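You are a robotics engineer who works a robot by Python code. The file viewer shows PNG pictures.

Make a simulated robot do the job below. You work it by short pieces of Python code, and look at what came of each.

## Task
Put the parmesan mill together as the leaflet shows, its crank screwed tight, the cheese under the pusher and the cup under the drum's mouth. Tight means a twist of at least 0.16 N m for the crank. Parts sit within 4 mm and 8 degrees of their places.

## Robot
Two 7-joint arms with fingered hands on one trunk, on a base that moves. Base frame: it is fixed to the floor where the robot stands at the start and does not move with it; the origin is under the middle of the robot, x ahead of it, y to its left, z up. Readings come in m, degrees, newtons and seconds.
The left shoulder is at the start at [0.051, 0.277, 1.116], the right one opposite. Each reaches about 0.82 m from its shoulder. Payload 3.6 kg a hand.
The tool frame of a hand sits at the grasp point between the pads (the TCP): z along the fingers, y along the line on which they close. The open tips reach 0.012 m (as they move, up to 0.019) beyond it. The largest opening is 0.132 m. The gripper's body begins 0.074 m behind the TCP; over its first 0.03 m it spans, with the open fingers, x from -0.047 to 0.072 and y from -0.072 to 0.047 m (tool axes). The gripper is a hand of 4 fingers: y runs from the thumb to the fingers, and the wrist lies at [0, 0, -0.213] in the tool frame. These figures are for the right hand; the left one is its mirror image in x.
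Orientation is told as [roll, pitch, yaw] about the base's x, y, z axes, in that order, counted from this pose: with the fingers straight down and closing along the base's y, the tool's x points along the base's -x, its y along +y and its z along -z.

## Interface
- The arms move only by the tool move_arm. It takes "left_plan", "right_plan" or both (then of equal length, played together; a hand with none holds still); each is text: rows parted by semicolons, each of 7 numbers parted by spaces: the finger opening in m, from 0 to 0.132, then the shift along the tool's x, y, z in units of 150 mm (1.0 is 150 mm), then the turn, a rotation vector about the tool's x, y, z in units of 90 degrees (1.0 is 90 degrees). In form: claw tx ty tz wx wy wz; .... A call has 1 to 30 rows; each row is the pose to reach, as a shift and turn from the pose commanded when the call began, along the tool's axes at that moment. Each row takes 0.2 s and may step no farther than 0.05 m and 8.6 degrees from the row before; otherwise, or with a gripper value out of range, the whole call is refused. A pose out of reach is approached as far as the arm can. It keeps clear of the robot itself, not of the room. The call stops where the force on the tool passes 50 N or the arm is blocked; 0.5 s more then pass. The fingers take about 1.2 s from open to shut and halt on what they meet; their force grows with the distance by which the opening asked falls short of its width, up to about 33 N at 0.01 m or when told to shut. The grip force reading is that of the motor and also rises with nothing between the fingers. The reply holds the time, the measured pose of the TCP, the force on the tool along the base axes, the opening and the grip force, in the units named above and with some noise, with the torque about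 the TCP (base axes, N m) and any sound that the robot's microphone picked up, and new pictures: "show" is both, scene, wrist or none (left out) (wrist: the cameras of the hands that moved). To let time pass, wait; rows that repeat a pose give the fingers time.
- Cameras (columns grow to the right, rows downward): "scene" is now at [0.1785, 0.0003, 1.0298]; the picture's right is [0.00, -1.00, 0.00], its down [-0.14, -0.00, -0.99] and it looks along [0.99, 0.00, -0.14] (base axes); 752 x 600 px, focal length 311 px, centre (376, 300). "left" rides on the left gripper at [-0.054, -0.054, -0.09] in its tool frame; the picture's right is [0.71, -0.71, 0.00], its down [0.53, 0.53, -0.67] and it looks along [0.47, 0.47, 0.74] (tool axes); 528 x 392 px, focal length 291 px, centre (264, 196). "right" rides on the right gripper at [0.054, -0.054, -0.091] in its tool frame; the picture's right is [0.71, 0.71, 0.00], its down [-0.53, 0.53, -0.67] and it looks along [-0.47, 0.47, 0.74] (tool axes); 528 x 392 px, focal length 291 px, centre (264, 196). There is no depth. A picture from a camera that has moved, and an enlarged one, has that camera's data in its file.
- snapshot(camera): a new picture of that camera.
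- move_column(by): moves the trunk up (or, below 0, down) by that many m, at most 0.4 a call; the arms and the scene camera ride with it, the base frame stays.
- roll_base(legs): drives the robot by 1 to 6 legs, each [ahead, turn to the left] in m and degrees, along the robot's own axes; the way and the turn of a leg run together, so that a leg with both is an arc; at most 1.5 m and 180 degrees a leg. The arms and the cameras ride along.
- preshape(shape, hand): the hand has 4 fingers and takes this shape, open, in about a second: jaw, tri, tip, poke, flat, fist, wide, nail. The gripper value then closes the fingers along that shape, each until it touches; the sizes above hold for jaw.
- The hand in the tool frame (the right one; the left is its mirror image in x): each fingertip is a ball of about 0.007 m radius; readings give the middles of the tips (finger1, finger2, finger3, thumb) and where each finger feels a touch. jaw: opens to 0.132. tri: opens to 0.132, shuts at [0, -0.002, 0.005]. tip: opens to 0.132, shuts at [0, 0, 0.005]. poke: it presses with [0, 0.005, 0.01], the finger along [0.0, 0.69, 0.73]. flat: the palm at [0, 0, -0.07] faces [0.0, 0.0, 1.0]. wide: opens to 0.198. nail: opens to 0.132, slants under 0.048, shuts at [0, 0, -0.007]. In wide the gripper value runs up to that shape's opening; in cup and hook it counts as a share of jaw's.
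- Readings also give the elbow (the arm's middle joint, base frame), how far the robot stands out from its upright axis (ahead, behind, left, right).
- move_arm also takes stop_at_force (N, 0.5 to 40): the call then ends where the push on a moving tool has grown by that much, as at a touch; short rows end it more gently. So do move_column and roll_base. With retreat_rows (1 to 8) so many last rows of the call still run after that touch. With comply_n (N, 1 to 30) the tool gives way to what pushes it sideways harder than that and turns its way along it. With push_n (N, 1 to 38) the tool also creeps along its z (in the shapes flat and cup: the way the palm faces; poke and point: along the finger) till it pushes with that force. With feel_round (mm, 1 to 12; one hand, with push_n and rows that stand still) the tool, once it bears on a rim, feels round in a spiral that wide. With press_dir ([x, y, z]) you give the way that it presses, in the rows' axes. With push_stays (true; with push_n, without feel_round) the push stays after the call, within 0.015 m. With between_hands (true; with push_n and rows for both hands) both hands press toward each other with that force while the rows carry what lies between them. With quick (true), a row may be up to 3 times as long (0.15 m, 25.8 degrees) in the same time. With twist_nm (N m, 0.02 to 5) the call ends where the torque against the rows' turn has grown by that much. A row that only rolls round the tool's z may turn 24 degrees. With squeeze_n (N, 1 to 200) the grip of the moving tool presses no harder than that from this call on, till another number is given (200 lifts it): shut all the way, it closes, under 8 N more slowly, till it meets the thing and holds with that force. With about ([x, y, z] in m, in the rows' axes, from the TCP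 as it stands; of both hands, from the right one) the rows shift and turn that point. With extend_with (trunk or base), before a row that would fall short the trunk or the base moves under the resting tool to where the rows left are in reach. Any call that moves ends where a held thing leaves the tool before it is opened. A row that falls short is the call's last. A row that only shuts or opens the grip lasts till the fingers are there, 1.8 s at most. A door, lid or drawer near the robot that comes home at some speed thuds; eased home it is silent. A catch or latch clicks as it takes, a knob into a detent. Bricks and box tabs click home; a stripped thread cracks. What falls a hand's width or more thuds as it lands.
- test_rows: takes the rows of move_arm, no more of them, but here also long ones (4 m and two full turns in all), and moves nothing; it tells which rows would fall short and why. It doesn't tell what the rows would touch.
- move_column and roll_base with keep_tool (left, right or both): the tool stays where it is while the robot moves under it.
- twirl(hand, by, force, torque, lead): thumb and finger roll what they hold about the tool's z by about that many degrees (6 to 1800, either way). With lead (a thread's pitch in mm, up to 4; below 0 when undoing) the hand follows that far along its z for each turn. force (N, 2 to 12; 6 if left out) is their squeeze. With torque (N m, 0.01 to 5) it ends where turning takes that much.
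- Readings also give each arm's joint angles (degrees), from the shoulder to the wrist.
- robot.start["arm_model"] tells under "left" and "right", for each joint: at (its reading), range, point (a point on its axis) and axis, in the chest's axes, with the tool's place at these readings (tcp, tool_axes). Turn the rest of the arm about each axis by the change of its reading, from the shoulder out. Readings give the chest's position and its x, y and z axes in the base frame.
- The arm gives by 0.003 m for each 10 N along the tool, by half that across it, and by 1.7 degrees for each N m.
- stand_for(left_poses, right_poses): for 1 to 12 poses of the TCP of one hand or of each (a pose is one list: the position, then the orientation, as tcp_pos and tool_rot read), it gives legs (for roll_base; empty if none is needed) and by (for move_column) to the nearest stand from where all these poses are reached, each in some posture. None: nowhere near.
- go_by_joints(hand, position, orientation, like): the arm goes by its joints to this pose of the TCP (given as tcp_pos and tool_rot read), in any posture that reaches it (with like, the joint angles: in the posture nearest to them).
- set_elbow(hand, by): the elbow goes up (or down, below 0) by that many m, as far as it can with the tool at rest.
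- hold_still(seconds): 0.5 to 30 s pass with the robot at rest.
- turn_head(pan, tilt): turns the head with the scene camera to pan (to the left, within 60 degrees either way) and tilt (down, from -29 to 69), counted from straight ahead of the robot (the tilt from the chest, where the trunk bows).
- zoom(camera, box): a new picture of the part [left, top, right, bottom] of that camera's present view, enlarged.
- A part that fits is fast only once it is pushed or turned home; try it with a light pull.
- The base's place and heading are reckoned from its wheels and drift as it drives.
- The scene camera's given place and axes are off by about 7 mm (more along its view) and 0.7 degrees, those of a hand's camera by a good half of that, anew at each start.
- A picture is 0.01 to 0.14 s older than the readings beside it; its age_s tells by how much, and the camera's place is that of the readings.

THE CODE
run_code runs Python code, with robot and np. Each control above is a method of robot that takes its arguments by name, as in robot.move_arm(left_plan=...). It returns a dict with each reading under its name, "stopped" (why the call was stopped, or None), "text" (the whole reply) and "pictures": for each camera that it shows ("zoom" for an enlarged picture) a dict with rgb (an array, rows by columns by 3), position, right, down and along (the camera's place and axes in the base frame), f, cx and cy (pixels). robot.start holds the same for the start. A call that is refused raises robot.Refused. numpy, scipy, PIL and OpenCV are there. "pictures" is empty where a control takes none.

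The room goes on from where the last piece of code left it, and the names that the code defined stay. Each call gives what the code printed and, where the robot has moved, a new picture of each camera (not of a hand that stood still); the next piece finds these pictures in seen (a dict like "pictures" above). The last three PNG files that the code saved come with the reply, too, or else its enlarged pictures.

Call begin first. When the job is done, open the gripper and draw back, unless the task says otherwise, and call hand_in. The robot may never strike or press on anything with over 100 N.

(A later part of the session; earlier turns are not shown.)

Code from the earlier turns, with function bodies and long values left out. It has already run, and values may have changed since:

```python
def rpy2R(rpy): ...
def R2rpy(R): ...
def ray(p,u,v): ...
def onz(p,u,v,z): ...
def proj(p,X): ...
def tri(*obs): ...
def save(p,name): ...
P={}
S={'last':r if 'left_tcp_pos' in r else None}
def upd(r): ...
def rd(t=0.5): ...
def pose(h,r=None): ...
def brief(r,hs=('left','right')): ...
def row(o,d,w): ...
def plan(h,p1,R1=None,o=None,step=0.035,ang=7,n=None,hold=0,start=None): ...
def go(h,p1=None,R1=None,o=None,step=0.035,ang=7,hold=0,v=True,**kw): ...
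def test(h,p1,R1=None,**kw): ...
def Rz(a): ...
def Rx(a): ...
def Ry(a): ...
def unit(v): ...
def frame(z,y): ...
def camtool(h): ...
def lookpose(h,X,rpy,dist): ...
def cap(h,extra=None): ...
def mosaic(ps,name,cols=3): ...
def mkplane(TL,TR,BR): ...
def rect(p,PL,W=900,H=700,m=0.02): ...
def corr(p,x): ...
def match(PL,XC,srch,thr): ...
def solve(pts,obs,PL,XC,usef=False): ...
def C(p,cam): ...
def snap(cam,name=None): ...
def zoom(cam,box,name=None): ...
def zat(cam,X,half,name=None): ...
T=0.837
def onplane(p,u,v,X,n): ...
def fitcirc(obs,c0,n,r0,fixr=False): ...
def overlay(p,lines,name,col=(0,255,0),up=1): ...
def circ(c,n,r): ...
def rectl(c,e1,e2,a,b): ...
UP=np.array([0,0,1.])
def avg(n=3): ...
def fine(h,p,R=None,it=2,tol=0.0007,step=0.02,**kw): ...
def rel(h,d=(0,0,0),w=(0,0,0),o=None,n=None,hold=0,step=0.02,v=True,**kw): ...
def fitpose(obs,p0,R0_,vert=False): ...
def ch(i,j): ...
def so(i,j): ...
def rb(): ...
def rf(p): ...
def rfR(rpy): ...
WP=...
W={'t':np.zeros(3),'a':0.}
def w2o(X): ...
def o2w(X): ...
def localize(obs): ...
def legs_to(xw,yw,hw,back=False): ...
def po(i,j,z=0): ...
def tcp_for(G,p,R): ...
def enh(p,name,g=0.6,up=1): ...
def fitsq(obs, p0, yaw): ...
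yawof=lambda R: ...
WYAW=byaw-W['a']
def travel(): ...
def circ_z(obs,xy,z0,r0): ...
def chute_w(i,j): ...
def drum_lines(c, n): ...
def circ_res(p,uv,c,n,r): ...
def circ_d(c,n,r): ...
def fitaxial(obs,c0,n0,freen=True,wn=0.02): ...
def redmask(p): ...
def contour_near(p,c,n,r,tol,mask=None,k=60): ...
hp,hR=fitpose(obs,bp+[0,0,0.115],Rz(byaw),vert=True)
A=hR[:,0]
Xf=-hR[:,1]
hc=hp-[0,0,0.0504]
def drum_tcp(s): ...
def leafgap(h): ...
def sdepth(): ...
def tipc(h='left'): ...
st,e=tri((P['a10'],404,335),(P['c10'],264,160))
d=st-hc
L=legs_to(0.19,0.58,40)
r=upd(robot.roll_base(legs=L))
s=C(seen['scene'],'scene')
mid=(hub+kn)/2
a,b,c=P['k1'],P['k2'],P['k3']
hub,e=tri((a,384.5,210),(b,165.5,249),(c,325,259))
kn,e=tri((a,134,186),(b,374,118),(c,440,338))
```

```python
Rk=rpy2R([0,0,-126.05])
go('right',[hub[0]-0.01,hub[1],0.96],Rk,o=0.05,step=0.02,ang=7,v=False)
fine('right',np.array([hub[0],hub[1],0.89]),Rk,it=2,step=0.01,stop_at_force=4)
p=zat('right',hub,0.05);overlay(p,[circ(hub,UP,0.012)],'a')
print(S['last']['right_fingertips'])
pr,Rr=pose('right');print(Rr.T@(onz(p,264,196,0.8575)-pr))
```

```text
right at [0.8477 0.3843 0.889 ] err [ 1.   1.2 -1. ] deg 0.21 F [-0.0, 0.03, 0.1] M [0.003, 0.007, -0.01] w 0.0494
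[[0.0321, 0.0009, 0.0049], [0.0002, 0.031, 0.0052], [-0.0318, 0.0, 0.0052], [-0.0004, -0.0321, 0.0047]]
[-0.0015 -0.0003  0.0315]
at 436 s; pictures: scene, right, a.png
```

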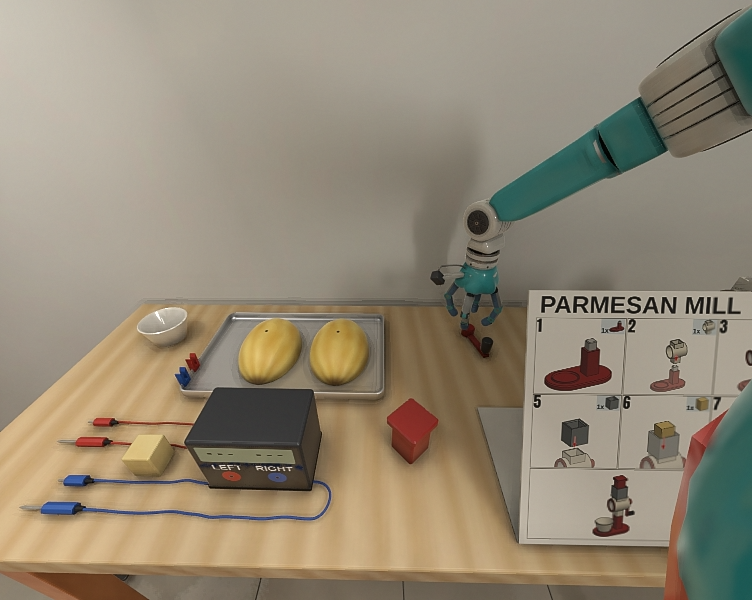

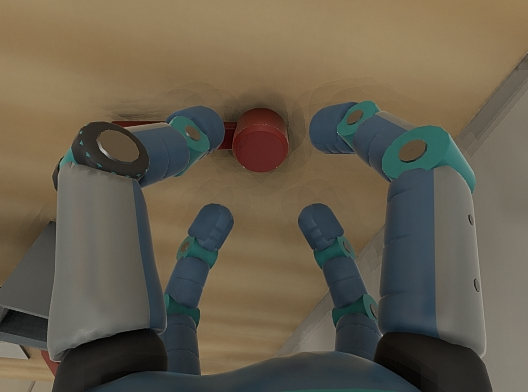

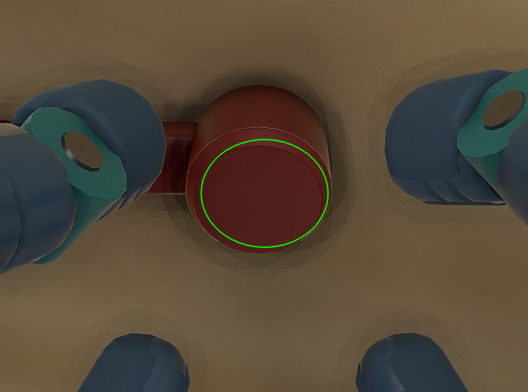

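```python
h2=onz(p,259,198.5,0.8573);d=h2-pr;print(h2,d)
r=rel('right',[d[0],d[1],0.8565-pr[2]],step=0.004,stop_at_force=3)
r=rel('right',o=0.0,hold=2,squeeze_n=18);print(r['right_fingertips'])
p=zat('scene',hub,0.06)
```

```text
[0.8458 0.3823 0.8573] [-0.0019 -0.002  -0.0317]
t 437.6 stopped: None
  right [0.8442, 0.3825, 0.8575] [0.1, -0.1, -126.0] F [-0.2, -0.4, -1.3] M [0.02, 0.01, 0.01] w 0.0494 g 0.0
    q [35.1, 60.3, -76.3, 49.1, 98.9, -46.1, 65.4] elb [0.6437, 0.307, 1.2662]
  # right joints allow a turn about the tool's z of: [110.0, -230.0]
t 439.2 stopped: None
  right [0.8442, 0.3822, 0.8574] [0.1, -0.1, -125.9] F [-0.3, 0.4, -1.3] M [0.03, -0.03, -0.05] w 0.022 g 17.8
    q [35.1, 60.3, -76.3, 49.1, 98.8, -46.1, 65.4] elb [0.6437, 0.307, 1.2662]
  # right_touch: [[0.013, 0.0005, 0.0048], [0.0022, 0.0143, 0.005], [-0.0146, -0.0009, 0.0048], [-0.0016, -0.013, 0.0048]]
  # right joints allow a turn about the tool's z of: [110.0, -230.0]
[[0.0171, -0.0001, 0.0051], [0.0004, 0.0172, 0.0052], [-0.0177, -0.0005, 0.0051], [0.0, -0.0173, 0.0048]]
at 439 s; pictures: scene, right, 473_zoom.png
```

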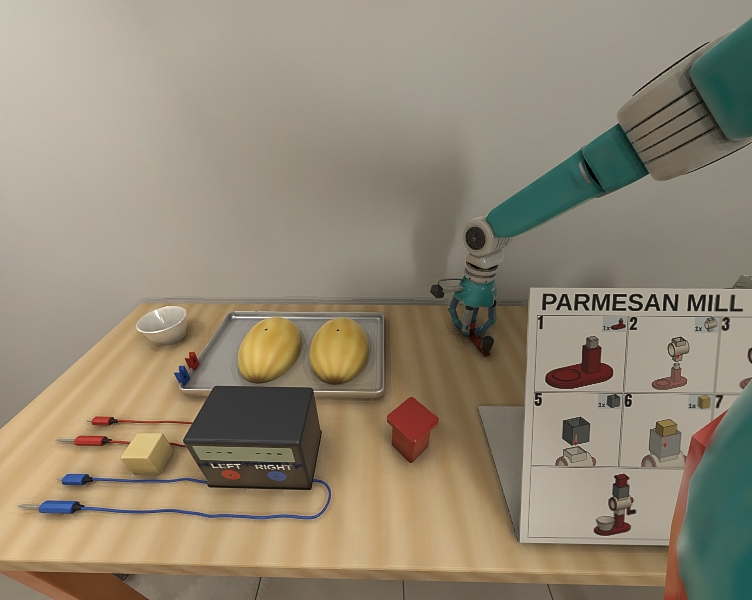

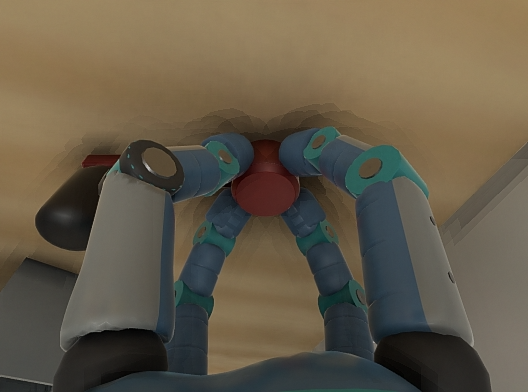

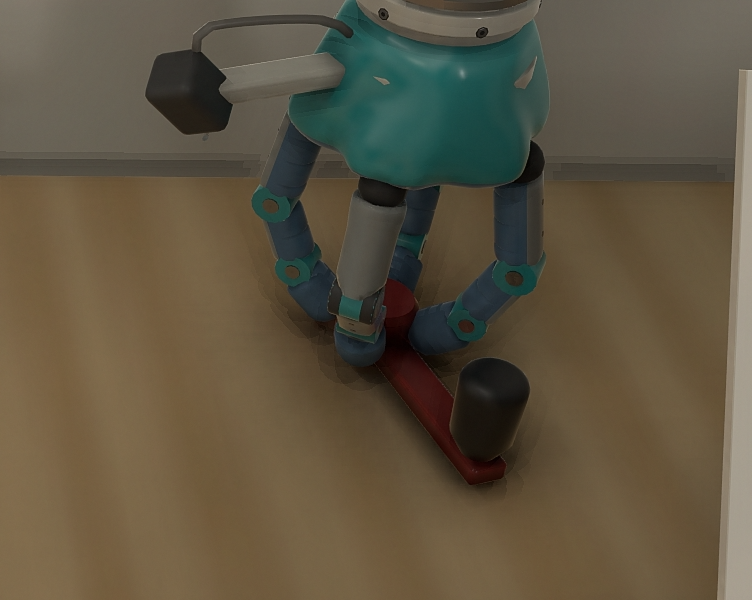

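```python
zoom('right',[200,120,330,220],'k4')
r=rel('right',[-0.002,0,0.03],step=0.006,squeeze_n=22,v=False)
r=go('right',[0.78,0.42,1.02],None,step=0.02,v=False)
r=go('right',[0.74,0.47,1.26],None,step=0.03,v=False)
r=go('right',rf([0.38,-0.16,1.28]),rfR([0,0,0]),step=0.03,ang=6,v=False)
Rsh=Rz(rb()[1])@frame([-0.25,1,0],[-1,0,1])
r=go('right',rf([0.42,-0.08,1.25]),Rsh,step=0.02,ang=6)
robot.turn_head(pan=0,tilt=10);rd()
pr,Rr=pose('right');a=zat('scene',pr,0.08,'k5');b=zoom('right',[200,120,330,220],'k6')
```

```text
t 456.0 stopped: None
  right [0.5546, 0.8031, 1.2508] [89.7, -44.4, 53.1] F [0.3, 0.7, 0.0] M [-0.01, 0.0, 0.01] w 0.0225 g 15.0
    q [34.1, 33.5, -26.5, 90.2, 130.5, -71.4, -118.5] elb [0.6181, 0.4081, 1.1982]
  # right_touch: [[0.0132, 0.0006, 0.0053], [0.0011, 0.0142, 0.0057], [-0.0137, -0.0003, 0.0052], [-0.0018, -0.0129, 0.0055]]
  # right joints allow a turn about the tool's z of: [310.0, -60.0]
    err mm [ 0.8 -0.5  0.8] deg 0.4
at 458 s; pictures: scene, right, 475_zoom.png, 484_zoom.png, 485_zoom.png
```

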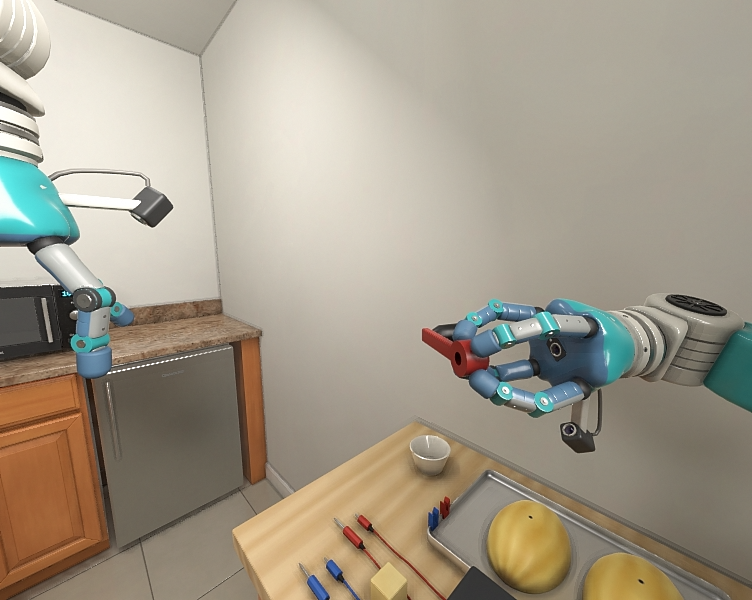

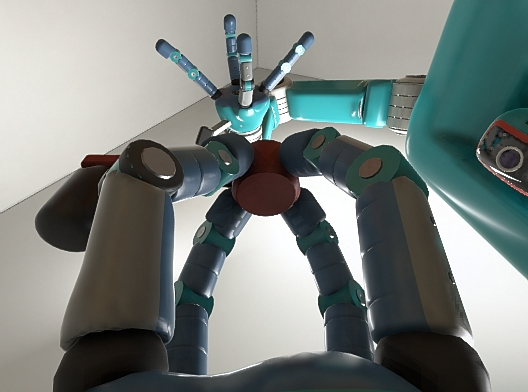

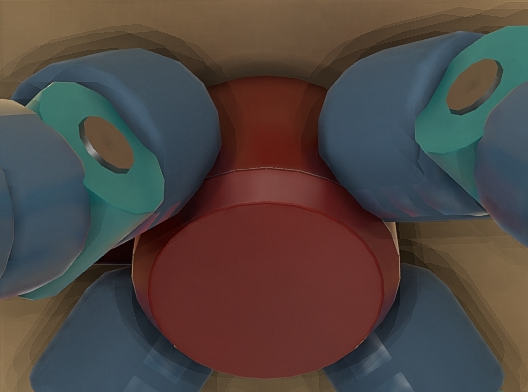

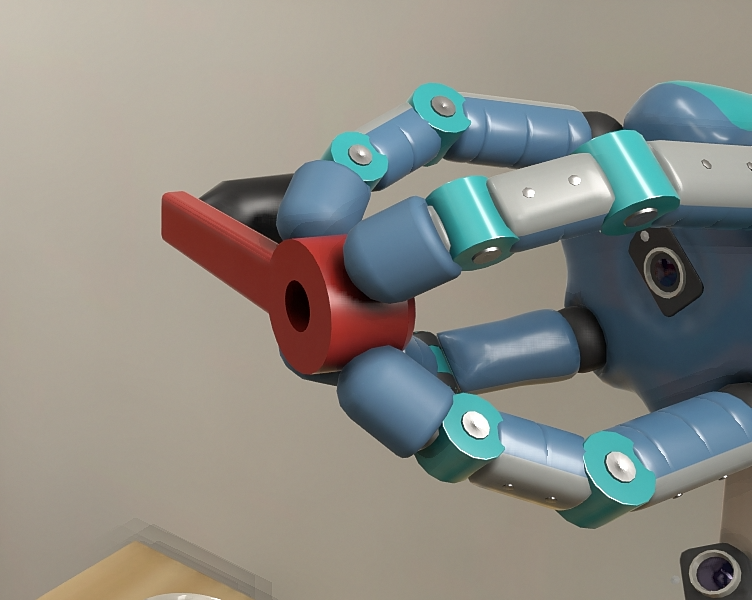

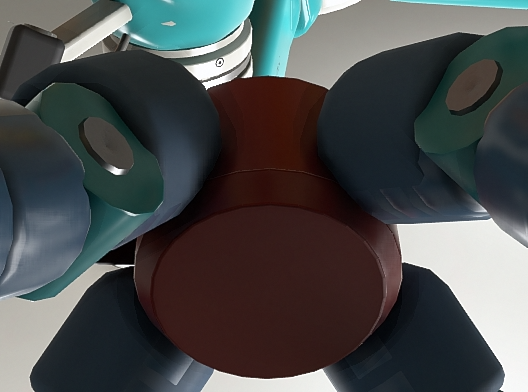

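```python
kc,kn_=fitaxial([(b,0.020,0.012,[(154,295),(268,205),(387,295),(270,378),(185,232),(355,235)]),(b,0.0,0.0141,[(268,76),(225,82),(310,83)]),(b,0.017,0.0141,[(134,280),(268,169),(401,275)]),(a,0,0.0141,[(268,303),(298,238),(331,305),(305,374)]),(a,0,0,[(297,305)])],pr+Rr[:,2]*0.02,-Rr[:,2])
GK=(Rr.T@(kc-pr),Rr.T@kn_);print(GK)
print('hole r',np.linalg.norm(onplane(a,296,279,kc,kn_)-onplane(a,299,332,kc,kn_))/2)
r=go('right',rf([0.36,-0.14,1.28]),rfR([0,0,0]),step=0.025,ang=6,v=False);print(r['stands out'])
L=legs_to(0.04,-0.35,0,back=True);print(L)
robot.turn_head(pan=30,tilt=40)
r=upd(robot.roll_base(legs=L));brief(r);print(r['robot x, y, heading'],r['stands out'])
```

```text
rms mm 0.17 max 0.47
(array([-0.0017, -0.0013,  0.0171]), array([-0.0141,  0.0109, -0.9998]))
hole r 0.005631181385105153
[0.482, 0.252, 0.566, 0.484]
[[0, 37.32836290331352], [-0.8849486365004317, 0], [0, -81.84422734207438]]
t 474.0 stopped: None
  left [0.3766, 0.021, 1.2652] [0.0, -0.1, -2.9] F [0.2, -0.1, 0.7] M [0.06, 0.05, -0.06] w 0.0883 g 0.1
    q [84.5, 69.5, -68.9, 121.1, -78.2, 89.9, -19.7] elb [0.2634, 0.2894, 1.4717]
  right [0.3362, -0.3571, 1.279] [-0.1, 0.0, -3.1] F [-0.4, 0.4, 0.2] M [-0.03, -0.03, 0.01] w 0.0227 g 15.4
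    q [84.5, 50.3, -60.4, 118.5, 100.1, -98.4, -3.6] elb [0.2734, -0.6366, 1.4486]
  # right_touch: [[0.0132, 0.0012, 0.0051], [0.0005, 0.014, 0.0048], [-0.0141, -0.0012, 0.0043], [-0.001, -0.0126, 0.0046]]
[-0.0205, -0.2008, -3.2] [0.483, 0.261, 0.565, 0.486]
at 474 s; pictures: scene, right, left
```

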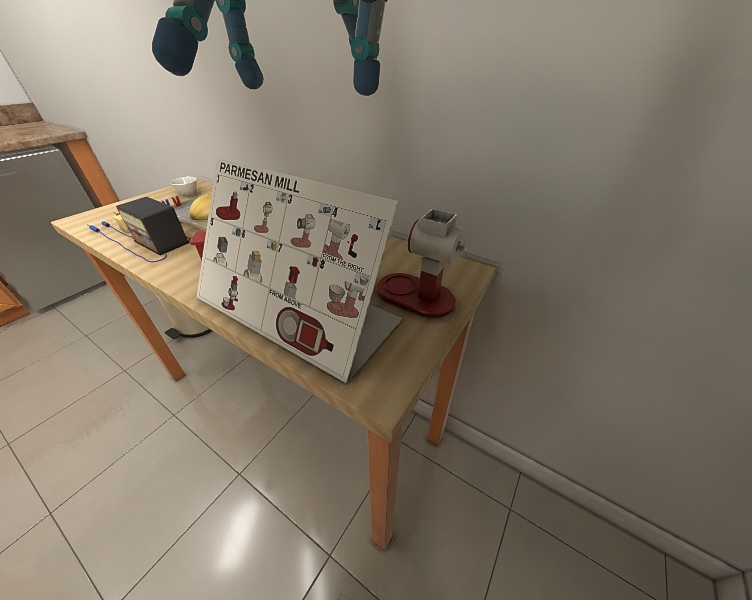

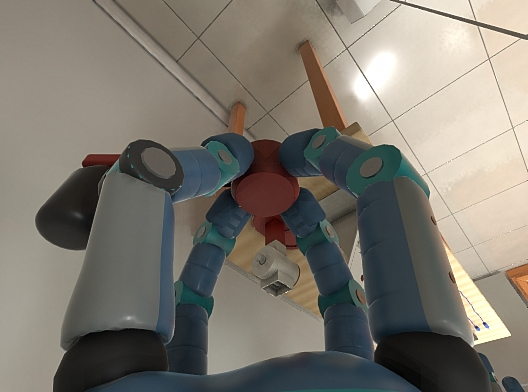

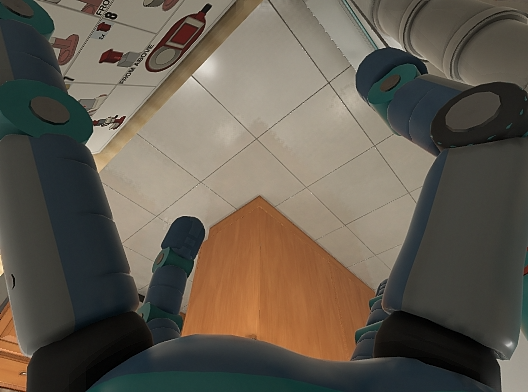

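```python
s=C(seen['scene'],'scene')
localize([(s,'LTL',(219,158)),(s,'LTR',(397,201)),(s,'LBR',(346,382)),(s,chute_w(-1,1),(446,223)),(s,chute_w(1,-1),(433,209))])
L=legs_to(0.25,-0.355,0);print(L)
r=upd(robot.roll_base(legs=L+[[0.09,0]]));brief(r);print(r['robot x, y, heading'],r['stands out'],r['chest position'])
r=upd(robot.turn_head(pan=45,tilt=35))
```

```text
drift [-0.0229  0.0238 -1.3546] res [ 0.1 -1.6  0.8 -0.8  0.2  0.3 -0.1  1.7 -1.3 -0.3] robot in world [ 0.0077 -0.2244  0.    ] -1.8454004459500208
[[0, -26.46824787874891], [0.2752641796791777, 0], [0, 28.31364832469893]]
t 480.1 stopped: None
  left [0.6948, -0.1068, 1.2671] [0.0, -0.3, -0.6] F [-0.2, -0.7, 0.1] M [0.02, -0.02, -0.03] w 0.0883 g 0.2
    q [84.4, 69.5, -68.8, 121.0, -78.2, 90.0, -19.9] elb [0.5722, 0.1566, 1.4763]
  right [0.6715, -0.4883, 1.28] [-0.1, -0.1, -0.9] F [-0.1, 0.1, -0.4] M [0.0, 0.0, 0.01] w 0.023 g 15.6
    q [84.4, 50.2, -60.4, 118.3, 100.0, -98.4, -3.7] elb [0.6202, -0.7667, 1.4493]
  # right_touch: [[0.0138, 0.0012, 0.005], [0.0011, 0.0131, 0.0048], [-0.0142, -0.0013, 0.004], [-0.0008, -0.0144, 0.0048]]
[0.3115, -0.3409, -1.2] [0.479, 0.255, 0.564, 0.487] [0.3102, -0.3391, 1.3957]
at 481 s; pictures: scene, right, left
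```

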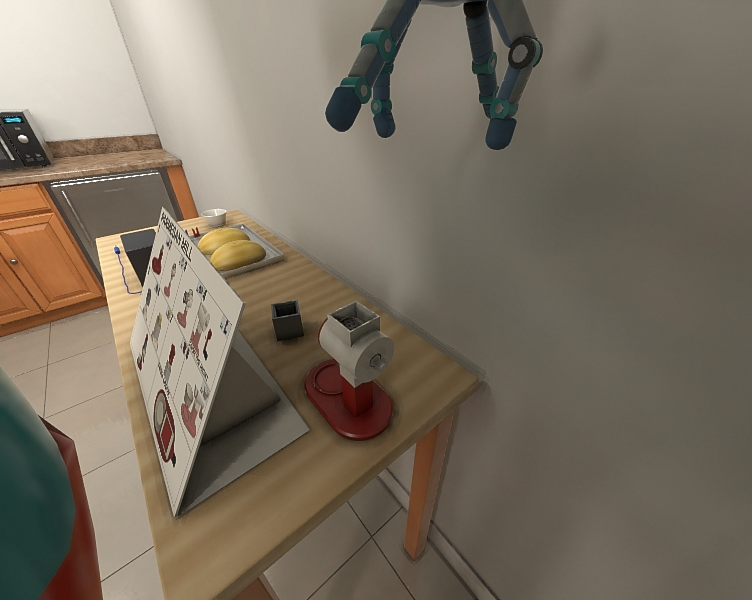

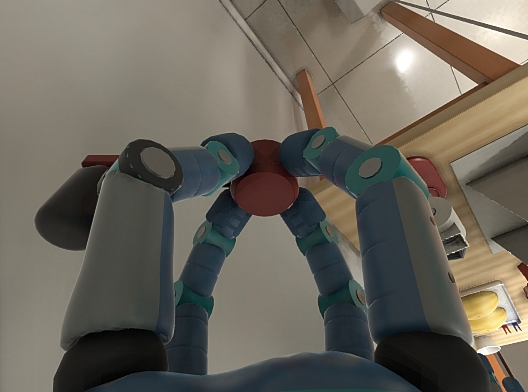

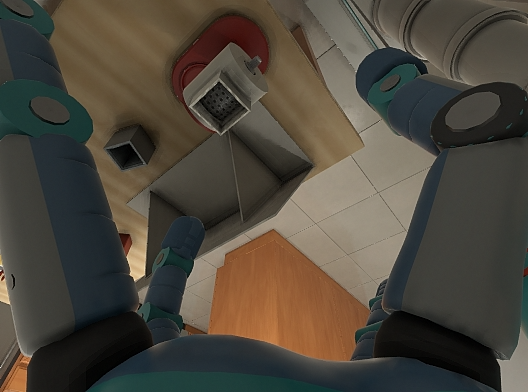

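```python
s=C(seen['scene'],'scene')
localize([(s,'LTL',(161,207)),(s,'LTR',(242,303)),(s,'LBR',(175,515)),(s,chute_w(-1,1),(350,331)),(s,chute_w(1,-1),(356,301))])
hp=w2o(WP['HP']);byaw=WYAW+W['a'];print(hp,byaw)
r=upd(robot.move_column(by=-0.06))
go('left',[hp[0]+0.06,hp[1]-0.07,1.17],rpy2R([0,0,0]),v=False);rd()
a=zat('scene',hp-[0,0,0.05],0.09,'a11');b=zat('left',hp-[0,0,0.04],0.09,'b11')
```

```text
drift [-0.019   0.0283 -1.8088] res [-0.3 -1.1  0.7 -1.2 -0.2  0.5 -1.2  1.2  0.8 -0.5] robot in world [ 0.342  -0.3586  0.    ] 0.6087638769058534
[ 0.6804 -0.0126  1.0386] 83.73082500153562
at 484 s; pictures: scene, right, left, 498_zoom.png, 500_zoom.png
```

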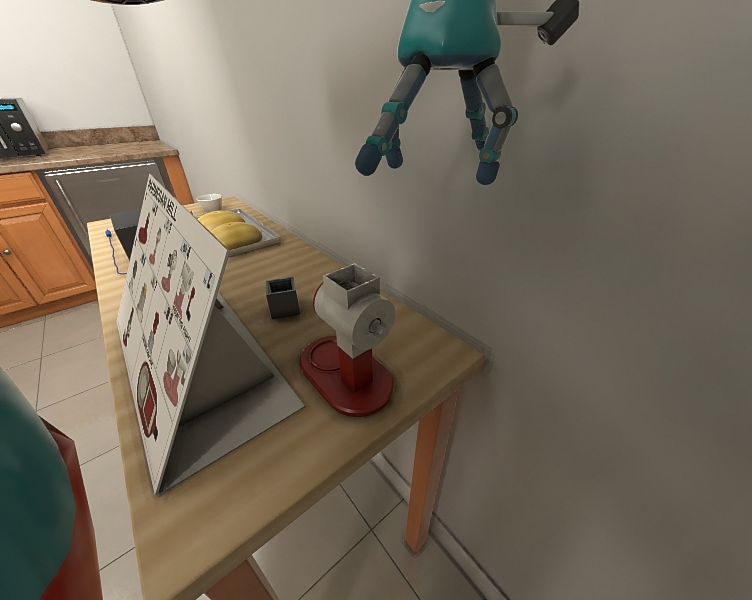

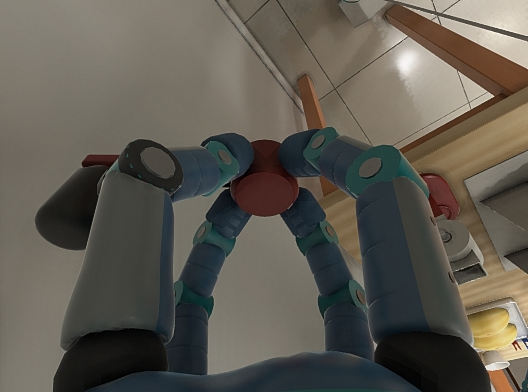

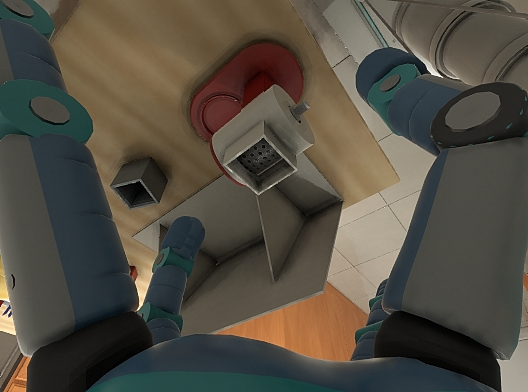

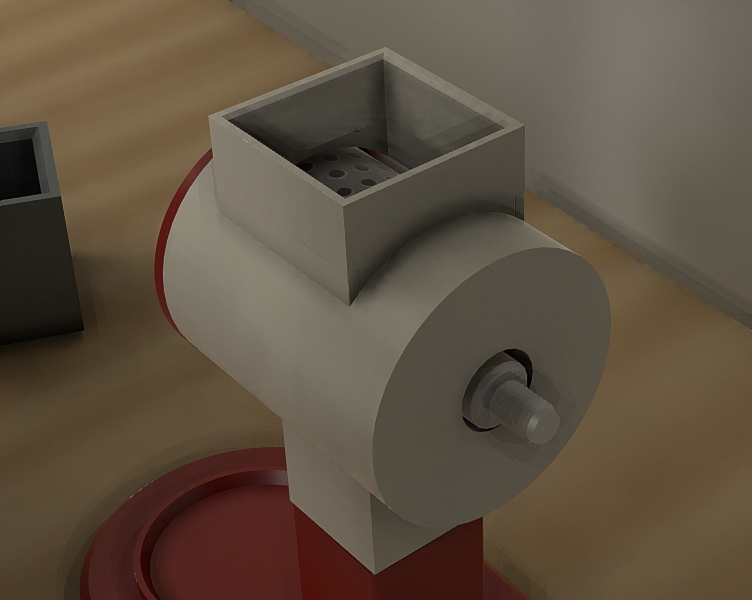

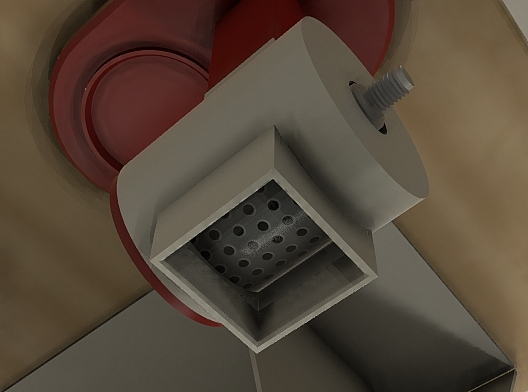

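```python
a,b=P['a11'],P['b11']
obs=[(a,ch(-1,1),(343,204)),(a,ch(1,1),(209,116)),(a,ch(1,-1),(386,47)),(a,ch(-1,-1),(525,125)),(b,ch(-1,1),(378,276)),(b,ch(-1,-1),(275,168)),(b,ch(1,-1),(150,259)),(b,ch(1,1),(256,353)),(a,so(-1,1),(375,574)),(a,so(1,1),(291,502))]
hp,hR=fitpose(obs,hp,Rz(byaw),vert=True);byaw=yawof(hR);print(hp,byaw)
A=hR[:,0];Xf=-hR[:,1];hc=hp-[0,0,0.0504]
def mill(X): d=np.array(X)-hc;return np.round(np.array([d@A,d@Xf,d[2]])*1000,1)
st,e=tri((a,544,426),(b,408,77));print('stud',mill(st),e)
c_,_=fitaxial([(a,0,0.0343,[(155,275),(172,210),(205,155)]),(b,0,0.0343,[(111,205),(130,260),(170,305),(205,324)])],hc+A*0.0435,-A,freen=False);print('flange',mill(c_))
c_,_=fitaxial([(a,0,0.0353,[(164,275),(180,210),(210,165)]),(b,0,0.0353,[(117,188),(135,238),(190,292)])],hc+A*0.0385,-A,freen=False);print('rim',mill(c_))
W['a']=byaw-WYAW;W['t']=np.zeros(3);t_=hp-w2o(WP['HP']);t_[2]=0;W['t']=t_
tl=np.radians(60);zl=-A*np.sin(tl)-UP*np.cos(tl);RL=frame(zl,-Xf)
pl=hc+A*0.045-Xf*0.003-UP*0.001-zl*0.005
go('left',pl+A*0.03+UP*0.2,RL,o=0.10,step=0.025,ang=6);print(leafgap('left'))
r=upd(robot.set_elbow(hand='left',by=0.1));brief(r,('left',))
r=go('left',pl+A*0.035+UP*0.07,RL,step=0.015,stop_at_force=5);print(leafgap('left'))
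```

```text
fit res mm [0.4 0.4 0.4 0.3 0.8 0.9 0.4 0.9 0.6 1.2]
[ 0.6797 -0.0138  1.0388] 85.08515151130504
stud [-59.5  -0.1  -0.2] [0.0004, 0.0004]
rms mm 0.66 max 1.1
flange [43.4  0.7 -0.5]
rms mm 0.92 max 2.23
rim [38.   0.2 -2.4]
t 488.0 stopped: None
  left [0.6817, 0.0645, 1.1911] [0.0, 59.7, 85.0] F [0.3, 0.0, -0.7] M [0.02, -0.02, 0.0] w 0.0965 g 0.0
    q [30.0, 94.9, -43.6, 90.0, -22.6, 82.1, -12.6] elb [0.414, 0.2477, 1.3702]
  # right_touch: [[0.0134, 0.0009, 0.0048], [0.0007, 0.0139, 0.005], [-0.0155, -0.0012, 0.0043], [-0.001, -0.0141, 0.0046]]
  # left joints allow a turn about the tool's z of: [190.0, -190.0]
    err mm [-1.8 -1.   1.2] deg 0.3
(0.17, array([0.698, 0.248, 1.299]))
t 490.8 stopped: None
  left [0.6817, 0.0646, 1.1908] [-0.3, 60.0, 84.9] F [-0.4, -0.6, 0.4] M [0.01, 0.02, 0.02] w 0.0965 g 0.0
    q [107.2, 93.9, -141.2, 89.8, -2.3, 77.5, -34.2] elb [0.4544, 0.219, 1.453]
  # right_touch: [[0.0128, 0.0005, 0.0049], [0.0011, 0.0139, 0.0055], [-0.0144, 0.0002, 0.0043], [-0.0012, -0.0128, 0.0037]]
t 496.5 stopped: None
  left [0.6823, 0.071, 1.0592] [-0.2, 60.0, 84.8] F [-0.4, -0.4, -0.5] M [0.0, 0.03, 0.01] w 0.0965 g 0.0
    q [72.7, 83.6, -121.0, 79.6, 0.7, 72.8, -47.3] elb [0.4984, 0.2161, 1.3762]
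  # right_touch: [[0.0128, 0.001, 0.0045], [0.0014, 0.0145, 0.0045], [-0.0151, -0.0005, 0.0036], [-0.0005, -0.0134, 0.0049]]
  # left joints allow a turn about the tool's z of: [140.0, -230.0]
    err mm [-1.6  0.5 -0.7] deg 0.2
(0.119, array([0.698, 0.255, 1.166]))
at 497 s; pictures: scene, left
```

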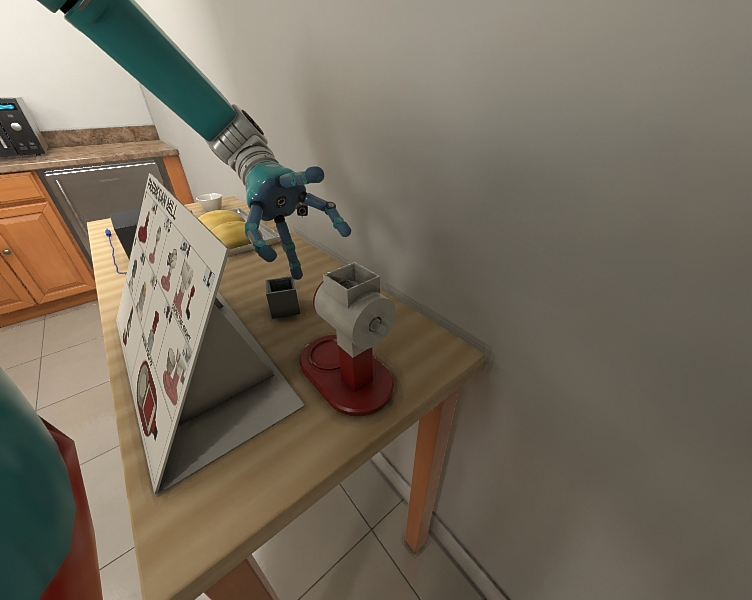

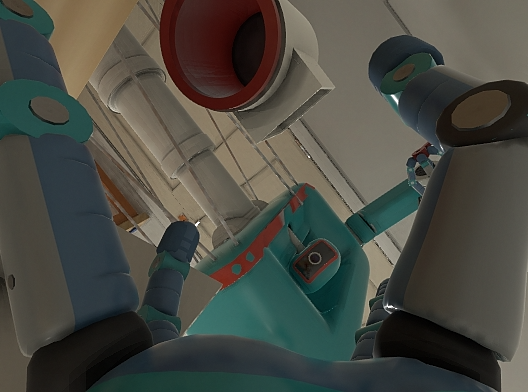

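```python
r=go('left',pl+A*0.025,RL,step=0.008,stop_at_force=4,v=False);print(r['stopped'],leafgap('left'))
r=fine('left',pl,RL,it=2,step=0.004,stop_at_force=3);print(tipc())
r=rel('left',o=0.0,hold=2,squeeze_n=20);r=rd(2);brief(r,('left',));print(r['left_fingertips'],r['left_mean force'])
p_,R_=pose('left');print([mill(p_+R_@np.array(t)) for t in r['left_fingertips']])
zoom('left',[150,40,430,260]);a=zat('scene',hc,0.09,'a12')
```

```text
None (0.09, array([0.699, 0.244, 1.096]))
left at [0.6814 0.0348 0.9909] err [ 0.5 -0.8  1. ] deg 0.2 F [0.05, 0.02, 0.07] M [0.0, 0.01, -0.007] w 0.0965
[44.2 -2.4 -0. ]
t 508.1 stopped: None
  left [0.6814, 0.0393, 0.9917] [0.0, 59.7, 85.2] F [-0.9, 4.4, 0.6] M [-0.01, 0.02, -0.03] w 0.0551 g 9.0
    q [63.3, 74.2, -118.2, 75.8, 4.5, 66.4, -53.0] elb [0.5239, 0.2008, 1.3319]
  # left_touch: [-, [0.0009, 0.0295, 0.0111], -, [0.0024, -0.0357, 0.0109]]
  # right_touch: [[0.0132, 0.0012, 0.0041], [0.0005, 0.0146, 0.0048], [-0.0144, -0.0011, 0.0044], [-0.0006, -0.0142, 0.0042]]
  # left joints allow a turn about the tool's z of: [140.0, -240.0]
t 510.1 stopped: None
  left [0.6813, 0.0392, 0.9917] [0.2, 59.7, 85.3] F [-0.4, 3.5, -0.1] M [0.03, 0.0, -0.03] w 0.0546 g 19.6
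    q [63.4, 74.2, -118.3, 75.9, 4.4, 66.3, -52.9] elb [0.5239, 0.2046, 1.3344]
  # left_touch: [-, [0.001, 0.03, 0.0109], -, [0.0015, -0.0367, 0.0106]]
  # right_touch: [[0.0128, 0.0013, 0.0052], [0.0008, 0.0138, 0.0044], [-0.014, -0.0008, 0.0037], [-0.0015, -0.0143, 0.0045]]
[[-0.0822, 0.0004, 0.001], [0.0001, 0.031, 0.0041], [0.0774, -0.0005, 0.0044], [0.0007, -0.0353, 0.0059]] [-0.2, 3.36, -0.16]
[array([ 93.5,  -3.5, -68.2]), array([ 49.3, -33.9,   1.3]), array([10.1, -2.3, 67.9]), array([47.5, 32.4,  0.8])]
at 510 s; pictures: scene, left, 517_zoom.png, 519_zoom.png
```

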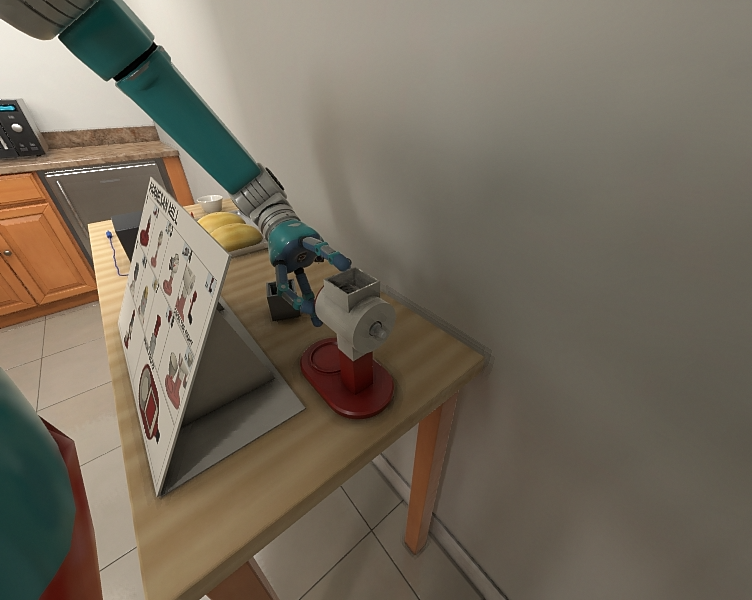

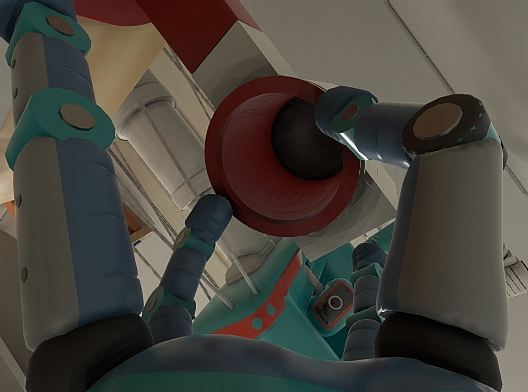

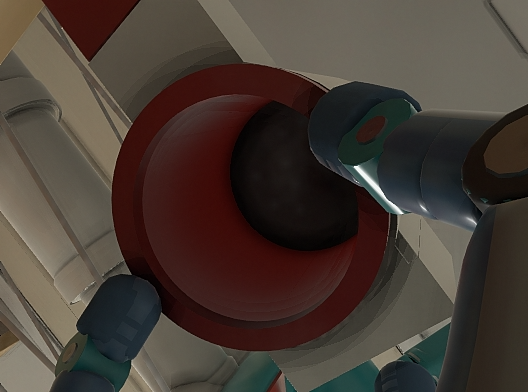

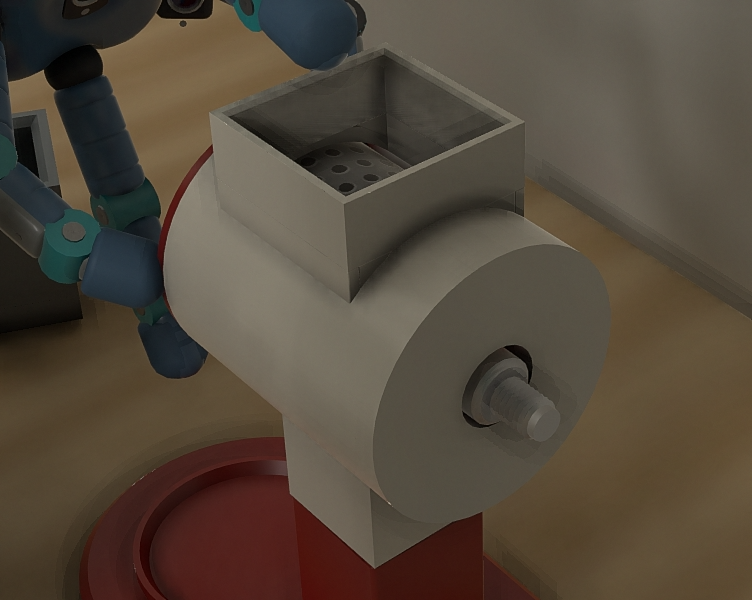

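```python
r=rel('left',o=0.088,hold=3,v=False);t=tipc();print(t)
r=rel('left',A*(40.5-t[0])/1000+Xf*(-2.5-t[1])/1000+UP*(-1-t[2])/1000,step=0.002,stop_at_force=3,v=False);rd();print(tipc())
r=rel('left',o=0.0,hold=2,squeeze_n=22);r=rd(2);brief(r,('left',));print(r['left_fingertips'],r['left_mean force'],tipc())
p_,R_=pose('left');print([mill(p_+R_@np.array(t)) for t in r['left_fingertips']])
zoom('left',[150,40,430,260]);a=zat('scene',hc,0.09,'a12')
```

```text
[45.1 -3.4  1.2]
[39.3 -1.2 -0.8]
t 515.9 stopped: None
  left [0.6819, 0.0309, 0.989] [0.1, 59.8, 85.3] F [-0.3, 0.7, 0.5] M [0.04, -0.01, 0.01] w 0.061 g 22.1
    q [63.4, 73.8, -118.0, 76.5, 4.6, 65.4, -52.7] elb [0.5289, 0.2002, 1.333]
  # left_touch: [-, [-0.0004, 0.0322, 0.0054], -, [0.0004, -0.0346, 0.0061]]
  # right_touch: [[0.0131, 0.002, 0.0052], [0.0009, 0.0141, 0.005], [-0.015, -0.0013, 0.0041], [-0.0003, -0.0139, 0.0048]]
  # left joints allow a turn about the tool's z of: [140.0, -240.0]
t 517.9 stopped: None
  left [0.6819, 0.0308, 0.9891] [0.1, 59.8, 85.3] F [0.7, 0.2, 0.0] M [0.01, -0.01, 0.01] w 0.061 g 21.8
    q [63.4, 73.8, -118.0, 76.5, 4.6, 65.4, -52.7] elb [0.5289, 0.2002, 1.333]
  # left_touch: [-, [-0.0006, 0.0322, 0.0047], -, [-0.0002, -0.0348, 0.0052]]
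  # right_touch: [[0.0129, 0.0012, 0.0048], [0.0016, 0.0142, 0.0043], [-0.0155, -0.0008, 0.0038], [-0.0009, -0.0146, 0.0051]]
[[-0.0761, 0.0001, 0.003], [0.0001, 0.0362, 0.0048], [0.0767, 0.0002, 0.0054], [-0.0001, -0.0376, 0.0053]] [0.72, 0.75, 0.02] [40.3 -1.6 -1.8]
[array([ 80.3,  -1.8, -66.6]), array([ 40.3, -37.8,  -1.6]), array([ 1.3, -1.6, 64.2]), array([40.1, 36. , -2.1])]
at 518 s; pictures: scene, left, 526_zoom.png, 528_zoom.png
```

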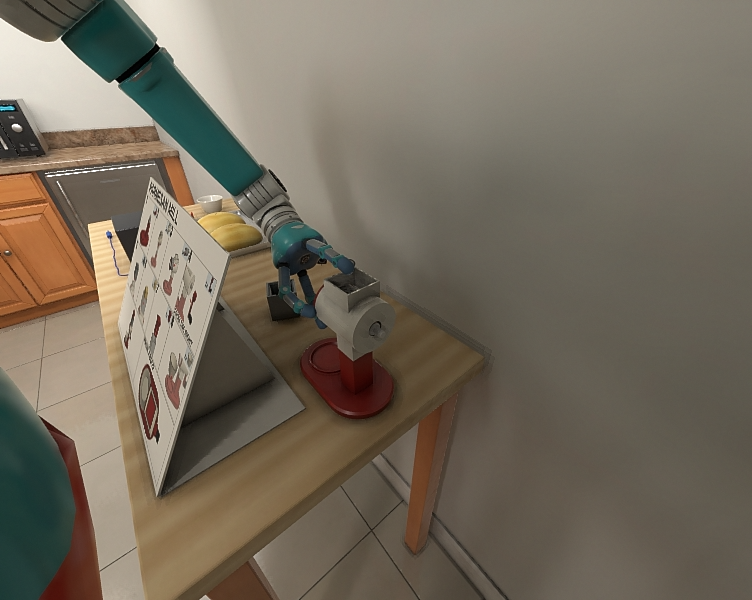

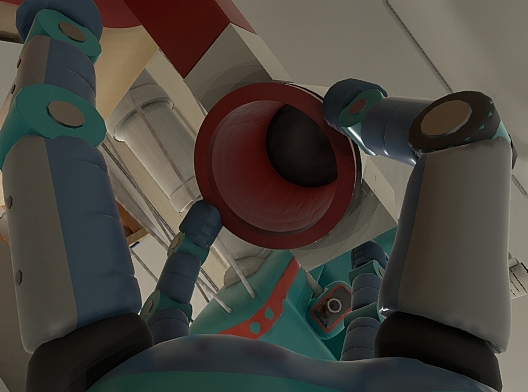

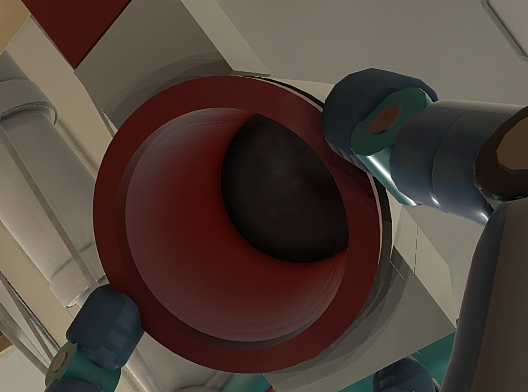

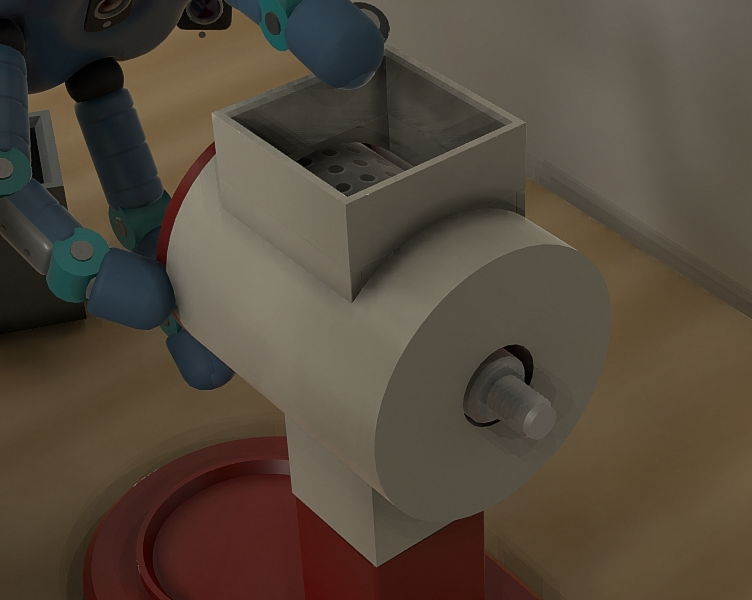

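```python
RR0=frame(A,UP-Xf)
go('right',[0.66,-0.30,1.10],RR0,step=0.025,ang=6,v=False)
r=go('right',hc-A*0.14,RR0,step=0.015,stop_at_force=6);rd()
a=zat('scene',hc-A*0.085,0.08,'a13');b=zat('right',hc-A*0.06,0.04,'b13');PR=pose('right')
```

```text
t 529.8 stopped: None
  right [0.6649, -0.1518, 0.9862] [89.9, -44.8, -4.5] F [-0.2, 0.3, 0.2] M [-0.01, 0.01, -0.02] w 0.0233 g 15.3
    q [22.3, -3.7, -48.0, 64.3, 116.7, -36.4, -150.3] elb [0.4626, -0.5745, 1.0613]
  # left_touch: [-, [-0.0002, 0.0317, 0.005], -, [0.0002, -0.0354, 0.0062]]
  # right_touch: [[0.0137, 0.0017, 0.0046], [0.0003, 0.0127, 0.0046], [-0.0139, -0.0011, 0.0034], [-0.0007, -0.014, 0.0052]]
  # right joints allow a turn about the tool's z of: [340.0, -20.0]
    err mm [-2.8  1.4 -2.2] deg 0.4
at 530 s; pictures: scene, right, 534_zoom.png, 536_zoom.png
```

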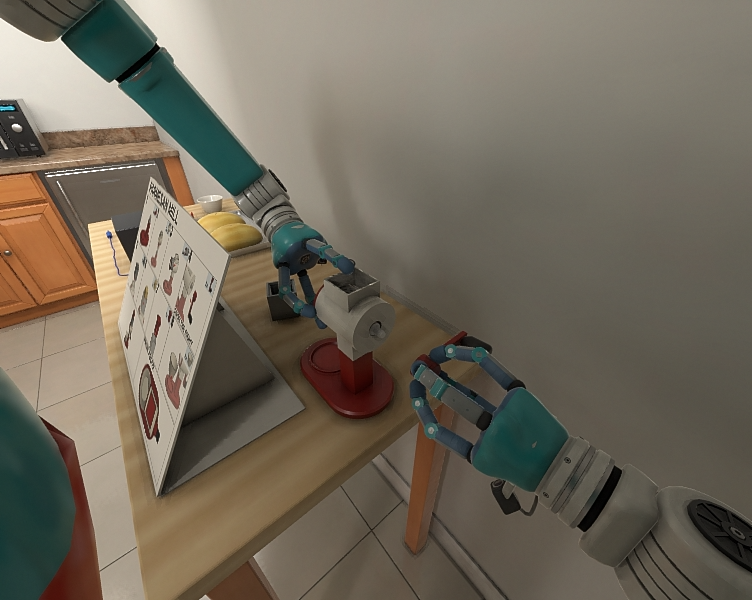

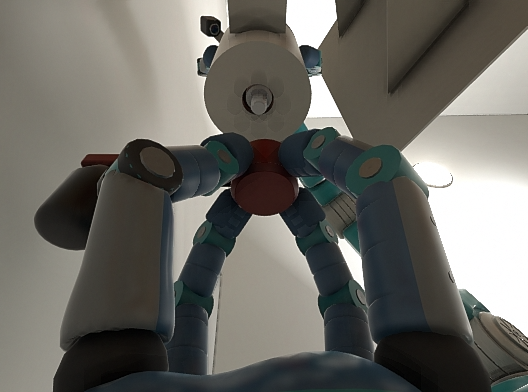

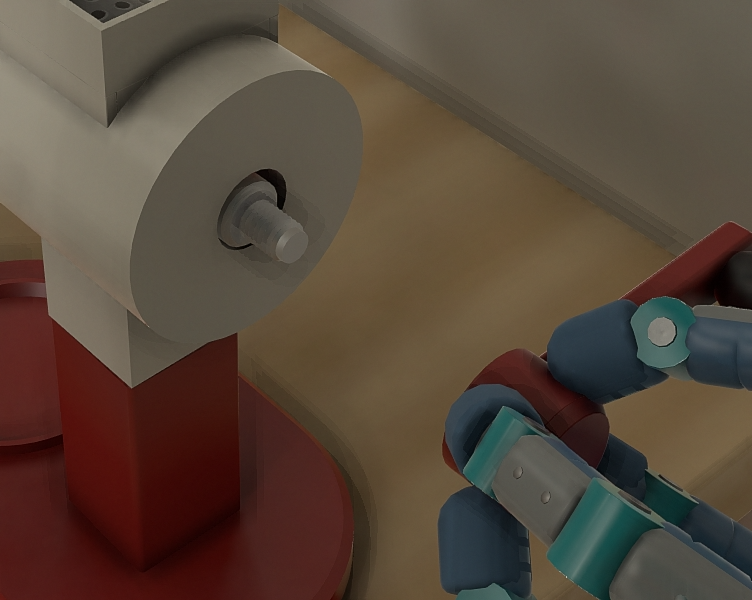

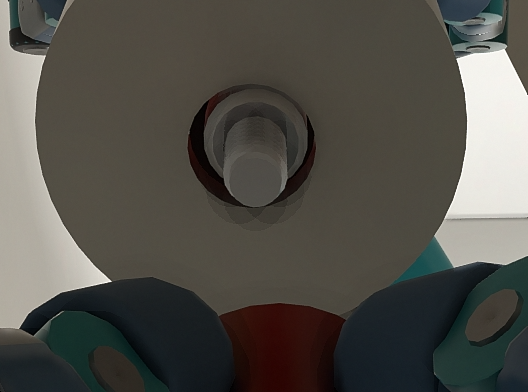

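```python
a,b=P['a13'],P['b13']
st,e=tri((a,292,246),(b,254.5,178));print('stud',mill(st),e)
wc,wn=fitaxial([(b,0,0.0086,[(204,135),(256,84),(308,135)]),(a,0,0.0086,[(224,225),(258,181),(277,200),(240,245)])],st+A*0.015,-A,freen=False);print('washer',mill(wc))
hb=zoom('right',[200,120,330,220],'k6');enh(hb,'b',0.8)
pr,Rr=pose('right');print('hub mouth',mill(pr+Rr@GK[0]),'tcp',mill(pr))
tgt=st-A*0.024-Rr@np.array([-0.0006,-0.0003,0])
fine('right',tgt,RR0,it=2,step=0.008,stop_at_force=3);print(mill(pose('right')[0]))
a=zat('scene',hc-A*0.065,0.04,'a14');enh(a,'a',0.8);b=zoom('right',[200,95,330,195],'b14');enh(b,'c',0.8)
```

```text
stud [-57.8   1.   -2.1] [0.0005, 0.0005]
rms mm 0.22 max 0.48
washer [-43.    1.2  -2.1]
hub mouth [-123.    -1.5   -1.3] tcp [-140.1   -3.6   -1.5]
right at [ 0.6697 -0.1144  0.9877] err [ -3.3 -19.2   1.6] deg 0.42 F [-0.11, -0.16, -0.28] M [-0.01, 0.02, 0.003] w 0.0232
[-101.1   -1.3   -0.7]
at 537 s; pictures: scene, right, b.png, a.png, c.png
```

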